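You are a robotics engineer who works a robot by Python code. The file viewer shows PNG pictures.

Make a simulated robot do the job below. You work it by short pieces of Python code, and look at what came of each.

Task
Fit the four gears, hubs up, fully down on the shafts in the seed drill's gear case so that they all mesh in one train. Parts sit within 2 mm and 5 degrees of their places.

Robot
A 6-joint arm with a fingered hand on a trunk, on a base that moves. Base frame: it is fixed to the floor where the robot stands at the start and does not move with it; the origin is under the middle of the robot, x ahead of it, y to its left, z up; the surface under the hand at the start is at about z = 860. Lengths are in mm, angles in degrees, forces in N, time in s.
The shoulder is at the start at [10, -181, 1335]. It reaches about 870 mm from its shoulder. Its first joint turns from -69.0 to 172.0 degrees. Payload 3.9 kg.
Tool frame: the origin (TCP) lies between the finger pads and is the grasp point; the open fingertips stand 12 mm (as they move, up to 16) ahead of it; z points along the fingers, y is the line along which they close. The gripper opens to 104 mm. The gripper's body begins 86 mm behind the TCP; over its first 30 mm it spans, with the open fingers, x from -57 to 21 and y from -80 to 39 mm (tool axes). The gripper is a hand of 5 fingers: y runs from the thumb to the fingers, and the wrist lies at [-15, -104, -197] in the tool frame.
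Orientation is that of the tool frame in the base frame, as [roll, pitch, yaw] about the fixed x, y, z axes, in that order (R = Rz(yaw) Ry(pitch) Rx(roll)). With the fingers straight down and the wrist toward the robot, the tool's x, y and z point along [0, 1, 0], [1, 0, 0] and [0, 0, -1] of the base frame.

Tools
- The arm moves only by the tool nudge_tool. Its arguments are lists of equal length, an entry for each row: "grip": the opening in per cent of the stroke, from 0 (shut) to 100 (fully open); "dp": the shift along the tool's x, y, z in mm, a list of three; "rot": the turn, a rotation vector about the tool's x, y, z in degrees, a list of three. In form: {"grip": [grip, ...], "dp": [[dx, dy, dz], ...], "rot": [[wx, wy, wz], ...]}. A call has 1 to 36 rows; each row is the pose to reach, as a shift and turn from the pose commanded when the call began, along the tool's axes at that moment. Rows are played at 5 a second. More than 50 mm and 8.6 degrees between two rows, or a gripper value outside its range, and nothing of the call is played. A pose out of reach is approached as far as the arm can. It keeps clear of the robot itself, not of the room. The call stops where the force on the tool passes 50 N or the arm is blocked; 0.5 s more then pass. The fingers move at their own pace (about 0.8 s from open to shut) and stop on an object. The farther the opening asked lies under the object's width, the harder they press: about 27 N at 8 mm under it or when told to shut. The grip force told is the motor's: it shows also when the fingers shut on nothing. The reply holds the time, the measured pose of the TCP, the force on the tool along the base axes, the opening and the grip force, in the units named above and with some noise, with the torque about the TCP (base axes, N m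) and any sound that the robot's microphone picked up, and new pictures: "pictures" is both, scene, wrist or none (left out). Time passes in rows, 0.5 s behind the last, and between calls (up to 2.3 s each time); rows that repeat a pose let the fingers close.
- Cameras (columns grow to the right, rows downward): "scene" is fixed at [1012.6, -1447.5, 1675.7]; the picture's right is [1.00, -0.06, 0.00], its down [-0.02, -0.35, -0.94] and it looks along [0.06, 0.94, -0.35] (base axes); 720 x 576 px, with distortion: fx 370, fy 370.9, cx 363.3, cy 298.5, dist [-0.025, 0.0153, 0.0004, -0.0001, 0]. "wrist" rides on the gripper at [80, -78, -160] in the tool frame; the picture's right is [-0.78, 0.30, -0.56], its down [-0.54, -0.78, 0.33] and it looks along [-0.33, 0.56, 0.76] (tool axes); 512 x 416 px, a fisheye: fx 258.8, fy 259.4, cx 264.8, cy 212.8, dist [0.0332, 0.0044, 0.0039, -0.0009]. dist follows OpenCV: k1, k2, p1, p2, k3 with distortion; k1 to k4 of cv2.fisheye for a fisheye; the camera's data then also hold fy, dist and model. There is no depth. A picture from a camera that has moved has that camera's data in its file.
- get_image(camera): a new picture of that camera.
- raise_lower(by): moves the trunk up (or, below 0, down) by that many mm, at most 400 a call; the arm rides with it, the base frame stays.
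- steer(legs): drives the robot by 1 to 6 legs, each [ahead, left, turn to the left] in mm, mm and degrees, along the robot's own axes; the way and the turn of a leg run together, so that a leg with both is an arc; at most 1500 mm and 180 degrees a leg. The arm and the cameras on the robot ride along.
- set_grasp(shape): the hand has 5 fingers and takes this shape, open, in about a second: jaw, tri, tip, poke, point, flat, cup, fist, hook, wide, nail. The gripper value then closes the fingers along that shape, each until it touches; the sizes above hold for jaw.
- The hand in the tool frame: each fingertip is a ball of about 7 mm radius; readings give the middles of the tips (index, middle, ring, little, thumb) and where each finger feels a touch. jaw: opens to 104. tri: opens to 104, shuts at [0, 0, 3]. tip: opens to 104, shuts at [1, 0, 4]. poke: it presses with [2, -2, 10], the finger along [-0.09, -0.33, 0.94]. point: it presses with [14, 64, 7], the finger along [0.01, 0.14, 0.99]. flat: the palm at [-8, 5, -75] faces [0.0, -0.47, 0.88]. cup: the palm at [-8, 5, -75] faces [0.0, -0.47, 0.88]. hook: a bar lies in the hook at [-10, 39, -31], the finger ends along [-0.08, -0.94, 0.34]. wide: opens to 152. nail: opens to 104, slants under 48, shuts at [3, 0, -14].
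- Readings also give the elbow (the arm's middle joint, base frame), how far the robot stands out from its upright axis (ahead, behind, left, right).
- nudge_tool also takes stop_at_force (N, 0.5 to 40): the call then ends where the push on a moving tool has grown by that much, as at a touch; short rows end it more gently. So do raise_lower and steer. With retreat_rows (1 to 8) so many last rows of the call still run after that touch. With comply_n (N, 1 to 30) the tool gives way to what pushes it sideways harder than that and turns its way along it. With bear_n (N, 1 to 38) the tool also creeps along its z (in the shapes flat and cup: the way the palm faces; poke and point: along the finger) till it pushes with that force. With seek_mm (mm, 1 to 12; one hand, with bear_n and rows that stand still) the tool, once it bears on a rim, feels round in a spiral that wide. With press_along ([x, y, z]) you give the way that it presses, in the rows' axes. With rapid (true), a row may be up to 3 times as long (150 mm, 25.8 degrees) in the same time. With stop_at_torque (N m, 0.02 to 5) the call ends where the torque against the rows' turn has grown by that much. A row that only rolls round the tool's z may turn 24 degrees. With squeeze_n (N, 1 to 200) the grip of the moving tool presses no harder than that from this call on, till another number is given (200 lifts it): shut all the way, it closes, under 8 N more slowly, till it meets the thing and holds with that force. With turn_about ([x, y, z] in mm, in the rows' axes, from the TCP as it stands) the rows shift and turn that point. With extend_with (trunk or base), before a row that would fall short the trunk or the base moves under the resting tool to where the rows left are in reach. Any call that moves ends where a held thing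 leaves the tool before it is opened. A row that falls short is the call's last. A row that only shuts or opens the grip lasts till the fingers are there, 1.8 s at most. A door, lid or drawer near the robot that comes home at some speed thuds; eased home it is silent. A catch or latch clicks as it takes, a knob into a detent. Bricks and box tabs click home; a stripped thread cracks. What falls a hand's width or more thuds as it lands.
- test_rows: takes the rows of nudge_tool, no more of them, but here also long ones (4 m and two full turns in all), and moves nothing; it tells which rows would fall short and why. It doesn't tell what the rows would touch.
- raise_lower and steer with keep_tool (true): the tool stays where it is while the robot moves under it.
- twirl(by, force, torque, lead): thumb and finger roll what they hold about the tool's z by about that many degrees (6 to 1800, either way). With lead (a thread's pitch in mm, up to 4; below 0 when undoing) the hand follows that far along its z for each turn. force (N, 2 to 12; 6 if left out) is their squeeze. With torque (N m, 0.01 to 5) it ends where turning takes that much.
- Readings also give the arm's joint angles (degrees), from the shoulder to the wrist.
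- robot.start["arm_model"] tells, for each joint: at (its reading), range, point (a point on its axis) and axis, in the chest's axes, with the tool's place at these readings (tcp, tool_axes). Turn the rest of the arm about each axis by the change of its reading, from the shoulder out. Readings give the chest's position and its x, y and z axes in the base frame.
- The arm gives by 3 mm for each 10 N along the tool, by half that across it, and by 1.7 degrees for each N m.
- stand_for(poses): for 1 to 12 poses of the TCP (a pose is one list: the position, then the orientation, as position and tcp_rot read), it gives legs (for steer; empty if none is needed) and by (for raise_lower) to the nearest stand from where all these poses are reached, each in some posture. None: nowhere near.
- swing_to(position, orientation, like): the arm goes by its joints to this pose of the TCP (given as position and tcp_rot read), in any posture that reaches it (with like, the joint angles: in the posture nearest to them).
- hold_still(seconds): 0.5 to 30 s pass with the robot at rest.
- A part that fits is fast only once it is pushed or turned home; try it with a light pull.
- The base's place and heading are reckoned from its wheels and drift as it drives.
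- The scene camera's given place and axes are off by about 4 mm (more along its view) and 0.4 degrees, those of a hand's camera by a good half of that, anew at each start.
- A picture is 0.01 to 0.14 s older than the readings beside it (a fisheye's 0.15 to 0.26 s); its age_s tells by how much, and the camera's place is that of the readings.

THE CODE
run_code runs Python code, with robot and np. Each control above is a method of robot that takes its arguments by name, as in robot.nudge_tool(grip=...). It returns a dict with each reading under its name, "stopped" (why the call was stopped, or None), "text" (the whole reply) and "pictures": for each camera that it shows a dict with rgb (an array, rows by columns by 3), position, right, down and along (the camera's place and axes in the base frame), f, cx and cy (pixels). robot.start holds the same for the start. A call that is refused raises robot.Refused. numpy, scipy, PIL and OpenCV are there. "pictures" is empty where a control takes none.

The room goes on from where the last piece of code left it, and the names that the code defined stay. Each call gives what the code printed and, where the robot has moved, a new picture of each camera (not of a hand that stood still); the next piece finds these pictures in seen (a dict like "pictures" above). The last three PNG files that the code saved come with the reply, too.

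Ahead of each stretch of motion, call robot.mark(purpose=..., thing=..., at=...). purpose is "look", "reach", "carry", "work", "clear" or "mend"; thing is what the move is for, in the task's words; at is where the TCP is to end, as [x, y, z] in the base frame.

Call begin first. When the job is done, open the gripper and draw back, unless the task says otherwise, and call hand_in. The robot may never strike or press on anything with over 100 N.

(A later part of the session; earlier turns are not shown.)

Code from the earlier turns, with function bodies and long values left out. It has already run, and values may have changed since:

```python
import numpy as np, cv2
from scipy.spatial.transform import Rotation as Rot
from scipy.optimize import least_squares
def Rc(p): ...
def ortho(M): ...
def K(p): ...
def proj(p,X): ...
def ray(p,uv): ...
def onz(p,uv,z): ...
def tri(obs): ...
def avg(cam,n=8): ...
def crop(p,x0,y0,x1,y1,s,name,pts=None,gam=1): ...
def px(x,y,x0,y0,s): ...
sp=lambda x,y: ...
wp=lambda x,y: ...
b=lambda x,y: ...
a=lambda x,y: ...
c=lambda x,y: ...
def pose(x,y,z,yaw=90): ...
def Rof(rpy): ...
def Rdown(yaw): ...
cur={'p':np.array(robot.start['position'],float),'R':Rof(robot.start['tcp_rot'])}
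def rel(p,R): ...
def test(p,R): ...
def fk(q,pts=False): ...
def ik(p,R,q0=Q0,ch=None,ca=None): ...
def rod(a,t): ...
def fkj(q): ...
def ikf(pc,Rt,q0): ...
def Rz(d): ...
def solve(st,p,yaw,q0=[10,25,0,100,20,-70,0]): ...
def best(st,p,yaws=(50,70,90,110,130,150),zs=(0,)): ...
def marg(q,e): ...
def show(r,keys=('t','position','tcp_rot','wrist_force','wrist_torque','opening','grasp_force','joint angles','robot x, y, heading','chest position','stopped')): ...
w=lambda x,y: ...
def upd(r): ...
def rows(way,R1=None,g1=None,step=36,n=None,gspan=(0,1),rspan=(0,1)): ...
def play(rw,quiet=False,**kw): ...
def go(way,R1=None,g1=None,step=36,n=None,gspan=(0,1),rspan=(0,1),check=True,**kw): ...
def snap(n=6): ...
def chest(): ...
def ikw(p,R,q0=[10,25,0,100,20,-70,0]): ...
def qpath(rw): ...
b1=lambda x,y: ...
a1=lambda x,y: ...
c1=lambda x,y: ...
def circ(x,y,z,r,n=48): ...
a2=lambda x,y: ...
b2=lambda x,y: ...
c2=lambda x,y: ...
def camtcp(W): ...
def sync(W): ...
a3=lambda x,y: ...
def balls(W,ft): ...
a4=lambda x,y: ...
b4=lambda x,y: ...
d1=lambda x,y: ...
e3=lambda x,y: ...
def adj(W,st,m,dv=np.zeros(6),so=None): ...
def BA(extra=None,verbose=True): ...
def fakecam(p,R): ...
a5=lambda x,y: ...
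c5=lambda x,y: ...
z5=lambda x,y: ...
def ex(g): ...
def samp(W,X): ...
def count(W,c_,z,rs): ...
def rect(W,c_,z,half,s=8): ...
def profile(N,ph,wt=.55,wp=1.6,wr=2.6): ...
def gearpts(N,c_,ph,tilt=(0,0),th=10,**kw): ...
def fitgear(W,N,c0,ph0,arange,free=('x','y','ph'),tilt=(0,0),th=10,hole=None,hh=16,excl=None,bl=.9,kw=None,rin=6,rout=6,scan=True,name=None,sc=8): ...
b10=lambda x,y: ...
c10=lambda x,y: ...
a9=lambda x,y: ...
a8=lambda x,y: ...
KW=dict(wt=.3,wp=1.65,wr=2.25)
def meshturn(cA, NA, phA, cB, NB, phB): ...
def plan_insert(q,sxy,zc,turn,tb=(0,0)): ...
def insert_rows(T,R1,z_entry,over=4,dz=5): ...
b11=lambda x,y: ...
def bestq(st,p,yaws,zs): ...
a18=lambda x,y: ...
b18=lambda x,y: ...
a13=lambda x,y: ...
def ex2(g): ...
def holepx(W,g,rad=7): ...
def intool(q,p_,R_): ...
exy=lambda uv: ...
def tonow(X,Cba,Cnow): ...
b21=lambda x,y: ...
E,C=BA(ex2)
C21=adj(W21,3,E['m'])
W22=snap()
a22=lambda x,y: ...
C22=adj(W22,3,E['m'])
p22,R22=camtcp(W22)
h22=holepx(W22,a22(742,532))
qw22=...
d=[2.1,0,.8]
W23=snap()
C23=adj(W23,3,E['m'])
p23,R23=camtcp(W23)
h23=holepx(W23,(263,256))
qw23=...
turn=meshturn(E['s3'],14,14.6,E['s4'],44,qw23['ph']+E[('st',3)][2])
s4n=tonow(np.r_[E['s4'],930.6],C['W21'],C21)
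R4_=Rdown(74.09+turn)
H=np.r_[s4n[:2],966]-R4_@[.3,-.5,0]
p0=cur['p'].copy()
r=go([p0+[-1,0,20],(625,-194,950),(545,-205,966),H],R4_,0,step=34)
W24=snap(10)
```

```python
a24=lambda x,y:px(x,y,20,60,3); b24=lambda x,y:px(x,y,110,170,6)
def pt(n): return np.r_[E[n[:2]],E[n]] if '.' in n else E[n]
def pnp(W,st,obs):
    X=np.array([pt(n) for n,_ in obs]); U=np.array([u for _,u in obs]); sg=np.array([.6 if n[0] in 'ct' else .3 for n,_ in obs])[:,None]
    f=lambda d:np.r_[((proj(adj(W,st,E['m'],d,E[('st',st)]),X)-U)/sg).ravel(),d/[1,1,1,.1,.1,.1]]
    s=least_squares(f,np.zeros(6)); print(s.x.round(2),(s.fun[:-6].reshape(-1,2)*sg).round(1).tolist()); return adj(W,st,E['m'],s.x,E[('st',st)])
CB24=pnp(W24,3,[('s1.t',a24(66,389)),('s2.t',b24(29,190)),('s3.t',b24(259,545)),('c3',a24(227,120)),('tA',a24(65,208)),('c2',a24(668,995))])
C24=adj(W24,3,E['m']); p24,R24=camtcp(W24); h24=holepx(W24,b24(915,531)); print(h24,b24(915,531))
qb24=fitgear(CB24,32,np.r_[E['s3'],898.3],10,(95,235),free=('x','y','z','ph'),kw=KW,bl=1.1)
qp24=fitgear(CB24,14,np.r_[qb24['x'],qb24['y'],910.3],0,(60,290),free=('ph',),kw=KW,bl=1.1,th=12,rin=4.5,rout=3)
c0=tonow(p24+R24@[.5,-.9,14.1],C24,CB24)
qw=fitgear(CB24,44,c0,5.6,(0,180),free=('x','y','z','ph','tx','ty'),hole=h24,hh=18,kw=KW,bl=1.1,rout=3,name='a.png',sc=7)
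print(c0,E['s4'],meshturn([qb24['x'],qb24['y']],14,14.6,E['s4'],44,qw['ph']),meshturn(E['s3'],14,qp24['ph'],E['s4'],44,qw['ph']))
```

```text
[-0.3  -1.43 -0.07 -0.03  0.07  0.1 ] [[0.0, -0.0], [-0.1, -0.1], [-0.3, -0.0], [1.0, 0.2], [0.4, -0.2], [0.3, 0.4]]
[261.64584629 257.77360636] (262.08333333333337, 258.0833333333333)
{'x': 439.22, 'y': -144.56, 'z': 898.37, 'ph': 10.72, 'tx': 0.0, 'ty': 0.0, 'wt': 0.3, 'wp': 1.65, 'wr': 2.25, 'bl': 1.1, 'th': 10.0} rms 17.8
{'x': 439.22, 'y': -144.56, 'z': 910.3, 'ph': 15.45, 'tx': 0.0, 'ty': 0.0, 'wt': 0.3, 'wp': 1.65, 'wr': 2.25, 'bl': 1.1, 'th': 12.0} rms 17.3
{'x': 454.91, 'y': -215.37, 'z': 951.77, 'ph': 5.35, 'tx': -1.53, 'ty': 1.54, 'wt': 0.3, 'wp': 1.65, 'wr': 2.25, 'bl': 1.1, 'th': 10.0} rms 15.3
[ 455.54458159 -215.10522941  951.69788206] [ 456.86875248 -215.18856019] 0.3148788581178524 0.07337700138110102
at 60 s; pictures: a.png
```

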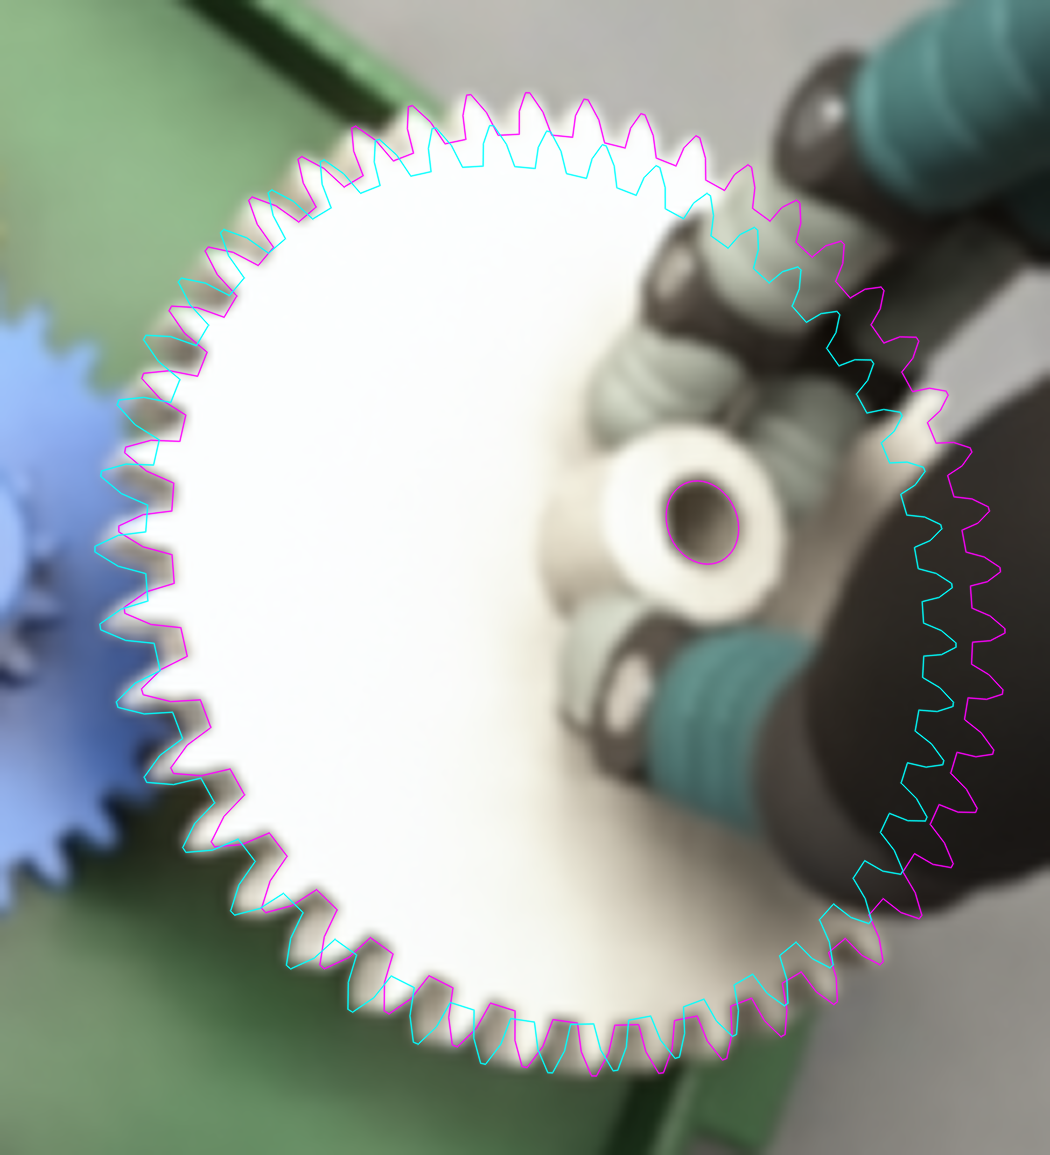

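```python
q=dict(qw); cc=tonow([q['x'],q['y'],q['z']],CB24,C24); q.update(x=cc[0],y=cc[1],z=cc[2])
s4n=tonow(np.r_[E['s4'],930.6],CB24,C24); zc=tonow(np.r_[E['s4'],900.3],CB24,C24)[2]
sync(W24); T,R1=plan_insert(q,s4n[:2],zc,.2,tb=(-.8,.3)); print(T,Rot.from_matrix(R1).as_euler('xyz',degrees=True))
robot.mark(purpose='carry',thing='white gear',at=T.tolist())
rw=insert_rows(T,R1,T[2]+35); print(robot.test_rows(**rw)['text'][:60])
r=play(rw,stop_at_force=9); print(r['fingertips'],r.get('touch'))
W25=snap(10); sync(W25); print(cur['p']-T); crop(W25,110,170,315,345,6,'a.png',gam=1.3)
```

```text
cam tcp [ 453.7 -216.5  965.4] [-179.92   -0.1    77.5 ]
[ 455.34429228 -216.44602318  923.90536183] [179.02517997  -1.07773715  77.70917622]
every row is in reach
fingertips at the last pose, as now be
t: 62.2 | position: [458.2, -217.2, 927.0] | tcp_rot: [178.7, -0.8, 78.2] | wrist_force: [-2.5, -0.4, 6.3] | wrist_torque: [0.02, 0.02, 0.02] | opening: 11.6 | grasp_force: 14.1 | joint angles: [-10.0, 48.7, 0.0, 108.4, 32.5, -56.8, 26.1] | robot x, y, heading: [66.0, 250.0, -3.9] | chest position: [34.6, 249.2, 1333.2] | stopped: None
[[8.7, 8.9, 4.5], [-8.5, 10.0, 3.9], [-25.1, -4.4, -64.1], [-37.5, -6.0, -70.9], [0.1, -18.0, 4.0]] [[7.3, 5.8, 3.6], [-6.4, 6.2, 4.3], None, None, [0.1, -13.9, 3.0]]
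cam tcp [ 457.9 -216.8  925.1] [178.68  -0.83  78.02]
[ 2.53677918 -0.30487229  1.19752209]
at 62 s; pictures: scene, wrist, a.png
```

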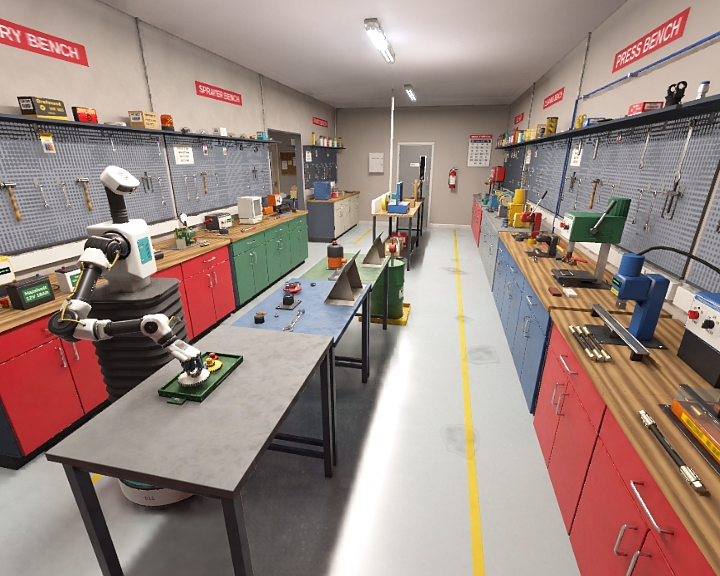

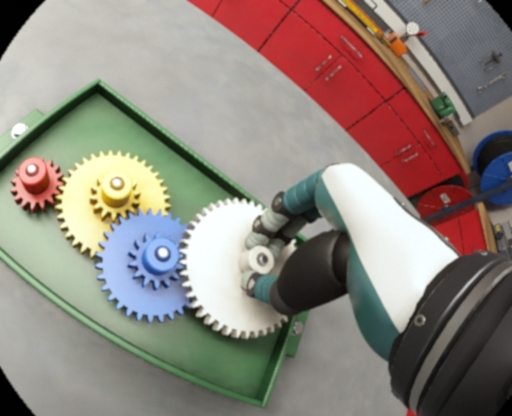

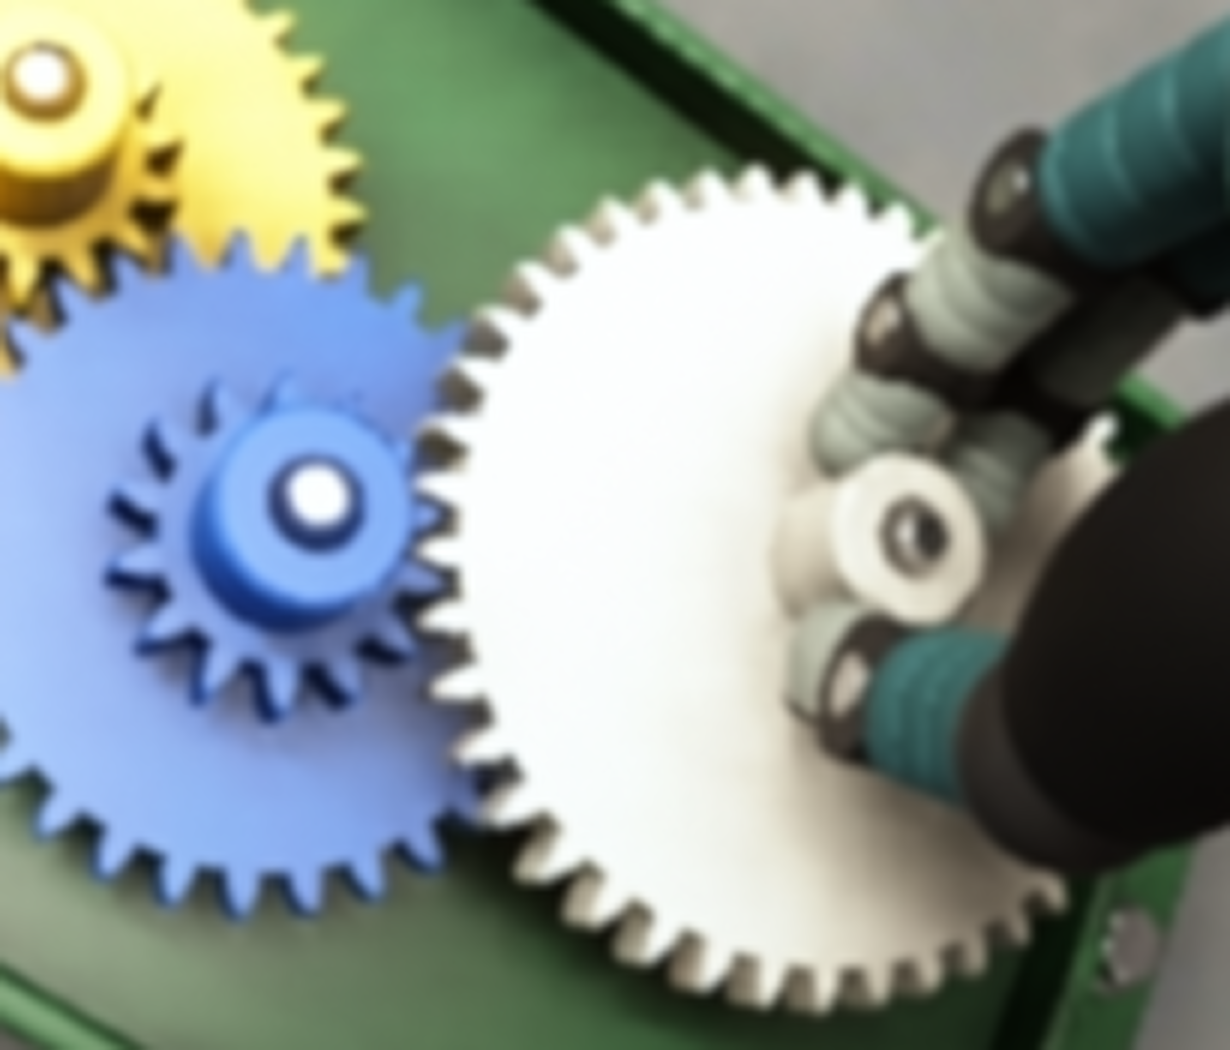

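```python
robot.mark(purpose='clear',thing='white gear',at=[545,-225,1030])
r=play(dict(grip=[48],dp=[[0,0,0]],rot=[[0,0,0]])); assert r['opening']>40
p0=cur['p'].copy()
r=go([p0+[0,0,28],(545,-225,1030)],Rdown(76),100,step=34,gspan=(.25,1))
W26=snap(10); sync(W26); crop(W26,30,200,300,416,5,'a.png',gam=1.2)
Sf=avg('scene',6); crop(Sf,150,335,260,410,11,'b.png')
```

```text
t: 64.8 | position: [458.9, -216.2, 927.2] | tcp_rot: [178.7, -0.9, 78.2] | wrist_force: [0.1, -0.7, 0.3] | wrist_torque: [-0.03, 0.01, -0.03] | opening: 49.8 | grasp_force: 0.1 | joint angles: [-10.4, 49.3, 0.0, 108.8, 32.6, -56.6, 26.7] | robot x, y, heading: [66.1, 250.0, -3.9] | chest position: [36.1, 247.7, 1333.7] | stopped: None
t: 67.2 | position: [543.8, -225.4, 1021.5] | tcp_rot: [-179.8, -0.4, 75.4] | wrist_force: [-0.6, -0.4, -0.3] | wrist_torque: [0.0, 0.01, 0.01] | opening: 95.9 | grasp_force: 0.1 | joint angles: [18.4, 38.8, 0.0, 100.2, 31.0, -80.8, 15.9] | robot x, y, heading: [66.0, 250.0, -3.9] | chest position: [37.1, 248.5, 1334.1] | stopped: None
cam tcp [ 543.4 -226.2 1021.3] [-179.53   -0.28   75.49]
at 69 s; pictures: scene, wrist, a.png, b.png
```

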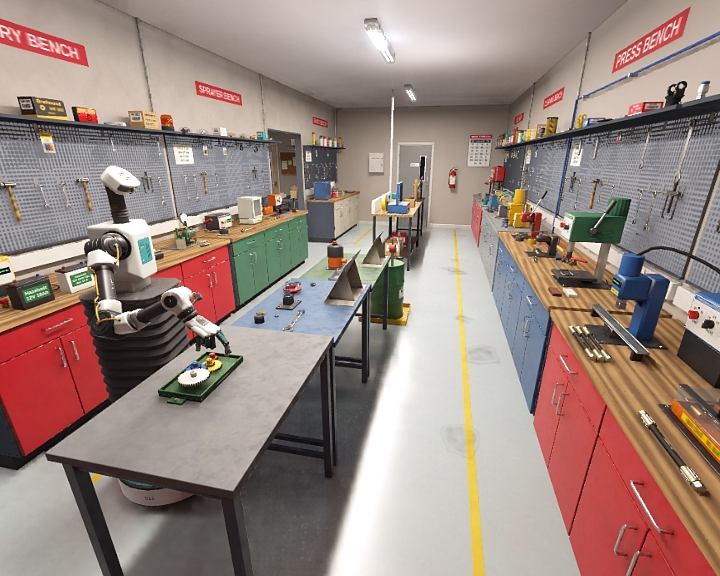

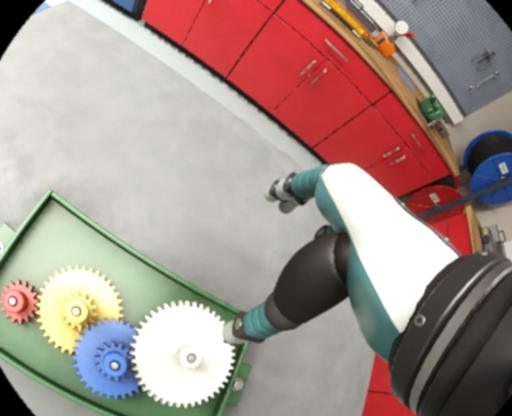

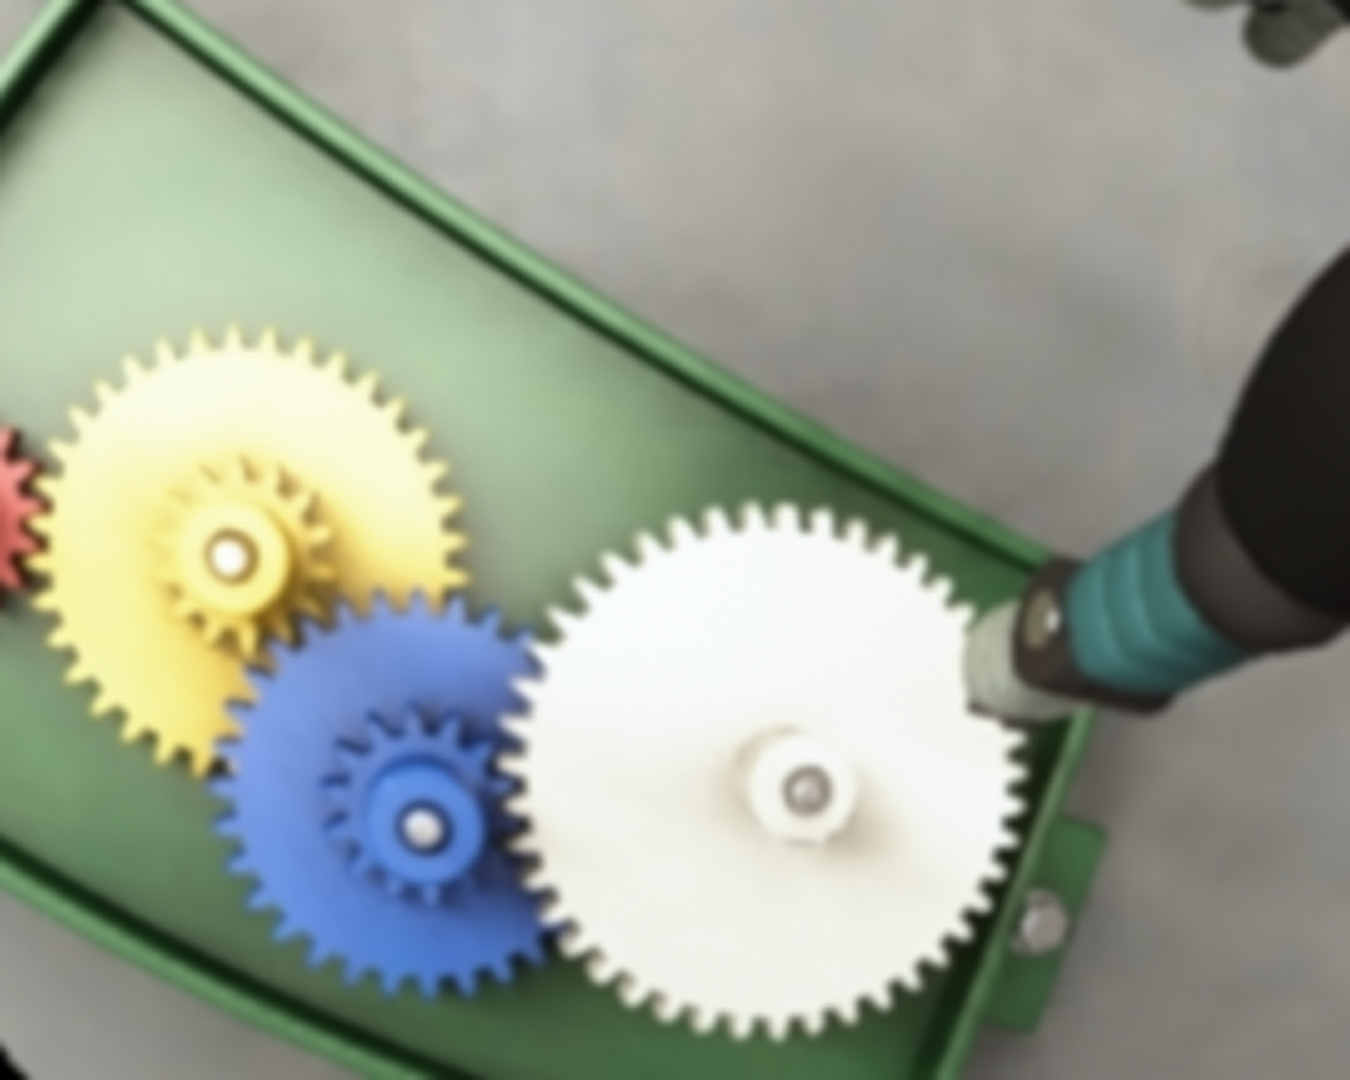

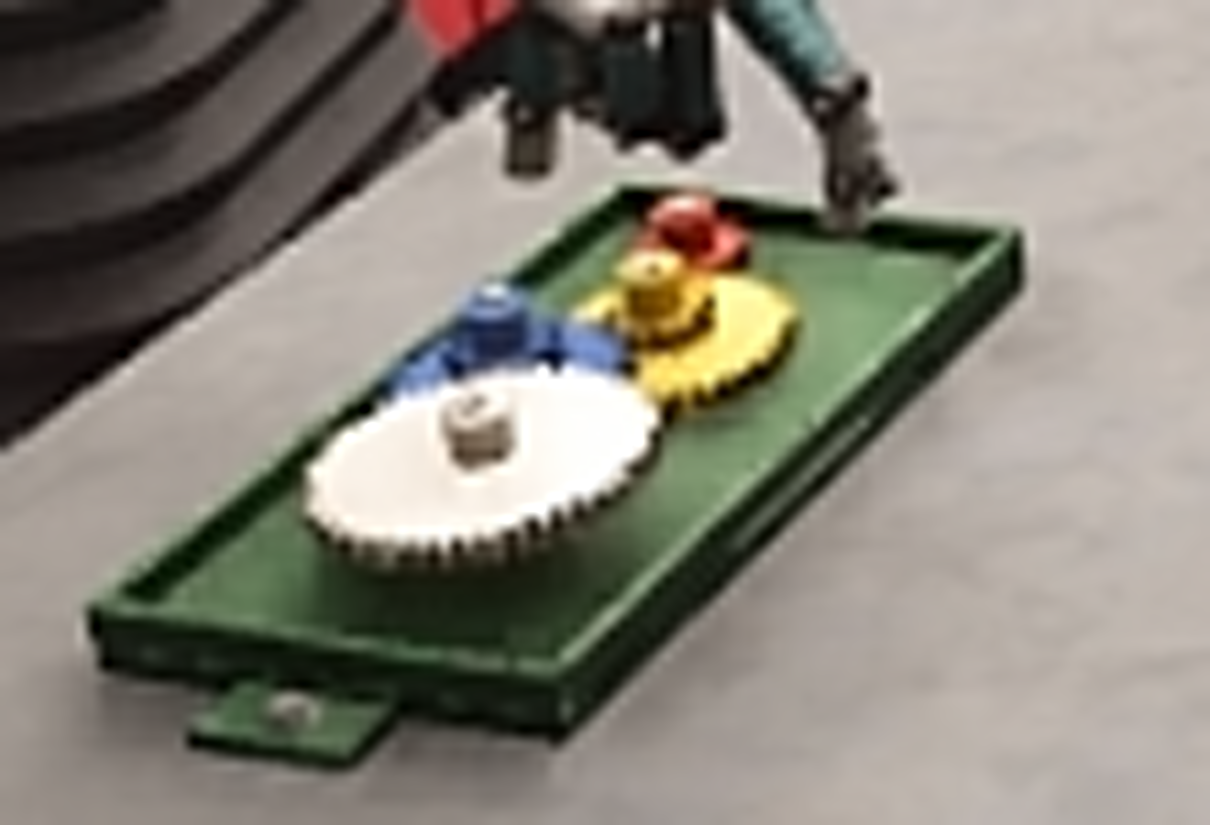

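```python
W27=snap(10); a26=lambda x,y:px(x,y,30,200,5)
print(np.abs(W27['rgb']-W26['rgb']).mean(),W27['position']-W26['position'])
crop(W27,0,185,260,416,5,'a.png',gam=1.2)
def blob(W,g,rad=3):
    x0,y0=int(round(g[0]))-rad,int(round(g[1]))-rad; I=W['rgb'][y0:y0+2*rad+1,x0:x0+2*rad+1].min(2); w_=np.maximum(I-np.percentile(I,60),0); ys,xs=np.mgrid[:2*rad+1,:2*rad+1]
    return np.array([x0+(w_*xs).sum()/w_.sum(),y0+(w_*ys).sum()/w_.sum()])
CF=pnp(W26,3,[('s1.t',blob(W26,(13,302))),('s2.t',a26(230,557)),('s3.t',a26(423,828)),('s4.t',a26(808,790))])
fr=fitgear(CF,16,np.r_[E['s1'],886.2],0,(-30,230),free=('x','y','z','ph'),kw=KW,bl=1.1,rin=4.5,rout=3)
fy=fitgear(CF,36,np.r_[E['s2'],886.2],0,(-75,195),free=('x','y','z','ph'),kw=KW,bl=1.1,rout=3)
fb=fitgear(CF,32,np.r_[E['s3'],898.2],0,(-15,230),free=('x','y','z','ph'),kw=KW,bl=1.1,rout=3)
fw=fitgear(CF,44,np.r_[E['s4'],910.2],0,(-40,250),free=('x','y','z','ph'),kw=KW,bl=1.1,rout=3,name='b.png',sc=8)
C25=pnp(W25,3,[('s1.t',blob(W25,(31,168))),('s2.t',b24(43,77)),('s3.t',b24(319,498))])
f25=fitgear(C25,44,np.r_[E['s4'],910.2],0,(0,180),free=('x','y','z','ph','tx','ty'),hole=b24(916,537),hh=18,kw=KW,bl=1.1,rout=3)
print('mesh r-y',meshturn(E['s1'],16,fr['ph'],E['s2'],36,fy['ph']))
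```

```text
0.6865570850861378 [ 0.   -0.1   0.05]
[-0.87  0.06  0.21 -0.07  0.07  0.1 ] [[0.4, -0.1], [-0.2, -0.2], [-0.1, -0.2], [0.0, 0.5]]
{'x': 466.5, 'y': -36.43, 'z': 885.68, 'ph': 19.55, 'tx': 0.0, 'ty': 0.0, 'wt': 0.3, 'wp': 1.65, 'wr': 2.25, 'bl': 1.1, 'th': 10.0} rms 8.3
{'x': 477.27, 'y': -101.59, 'z': 886.38, 'ph': 8.69, 'tx': 0.0, 'ty': 0.0, 'wt': 0.3, 'wp': 1.65, 'wr': 2.25, 'bl': 1.1, 'th': 10.0} rms 12.9
{'x': 438.9, 'y': -144.83, 'z': 898.02, 'ph': -0.5, 'tx': 0.0, 'ty': 0.0, 'wt': 0.3, 'wp': 1.65, 'wr': 2.25, 'bl': 1.1, 'th': 10.0} rms 15.0
{'x': 457.26, 'y': -215.11, 'z': 911.62, 'ph': 6.92, 'tx': 0.0, 'ty': 0.0, 'wt': 0.3, 'wp': 1.65, 'wr': 2.25, 'bl': 1.1, 'th': 10.0} rms 11.7
[-0.88 -0.51  0.46  0.01  0.   -0.  ] [[0.1, 0.1], [-0.0, -0.1], [-0.1, -0.0]]
{'x': 457.89, 'y': -215.41, 'z': 910.35, 'ph': 6.78, 'tx': 0.15, 'ty': 0.1, 'wt': 0.3, 'wp': 1.65, 'wr': 2.25, 'bl': 1.1, 'th': 10.0} rms 18.4
mesh r-y 0.9376709587869669
at 72 s; pictures: a.png, b.png
```

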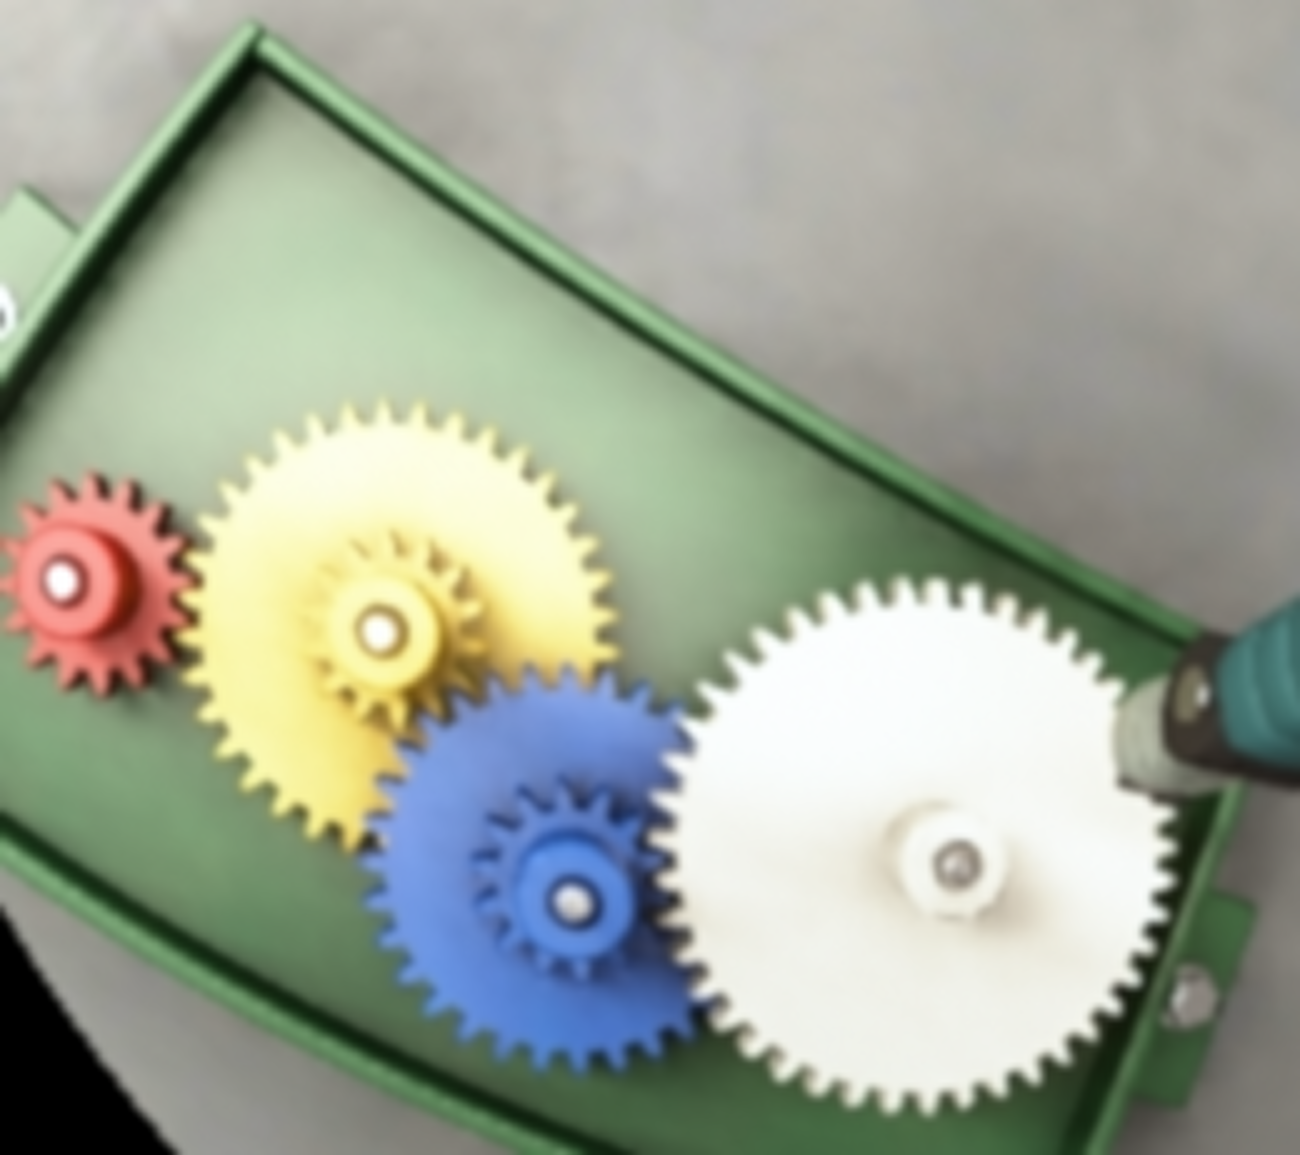

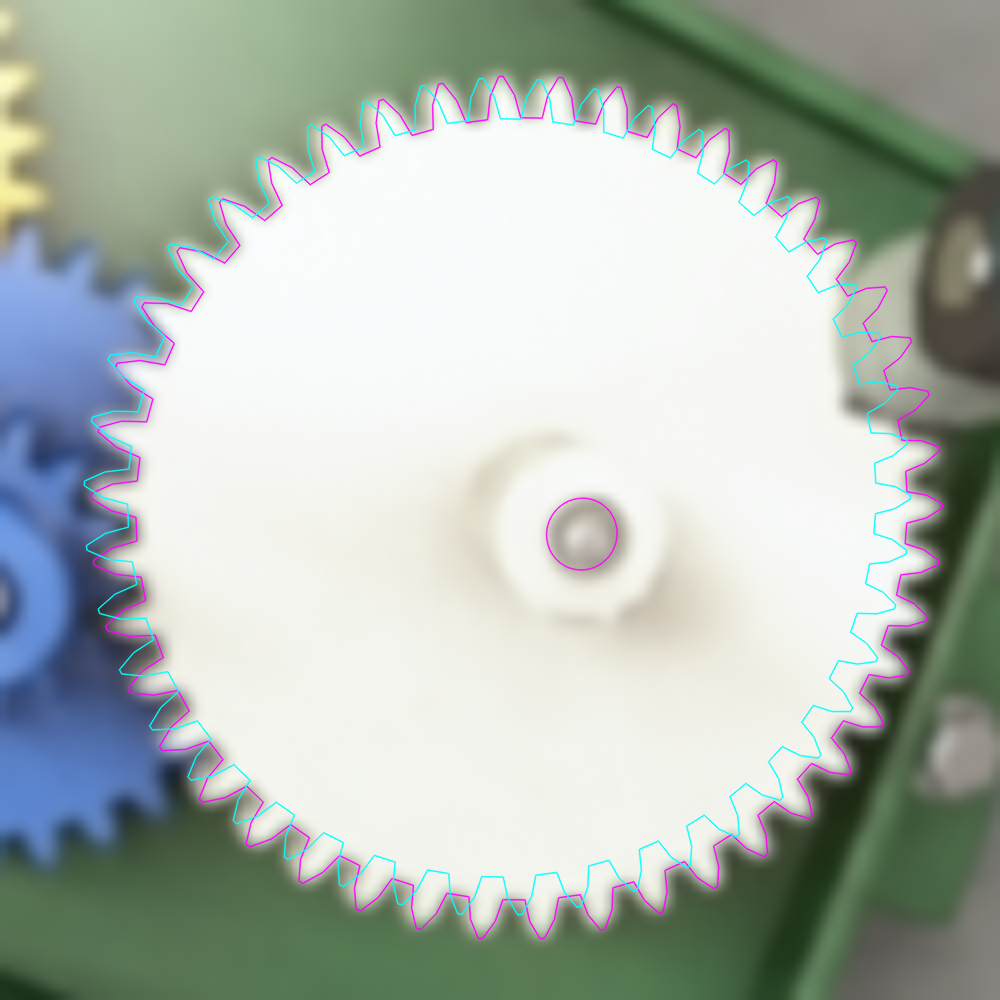

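Request:
hand_in()

```text
Handed in.
```

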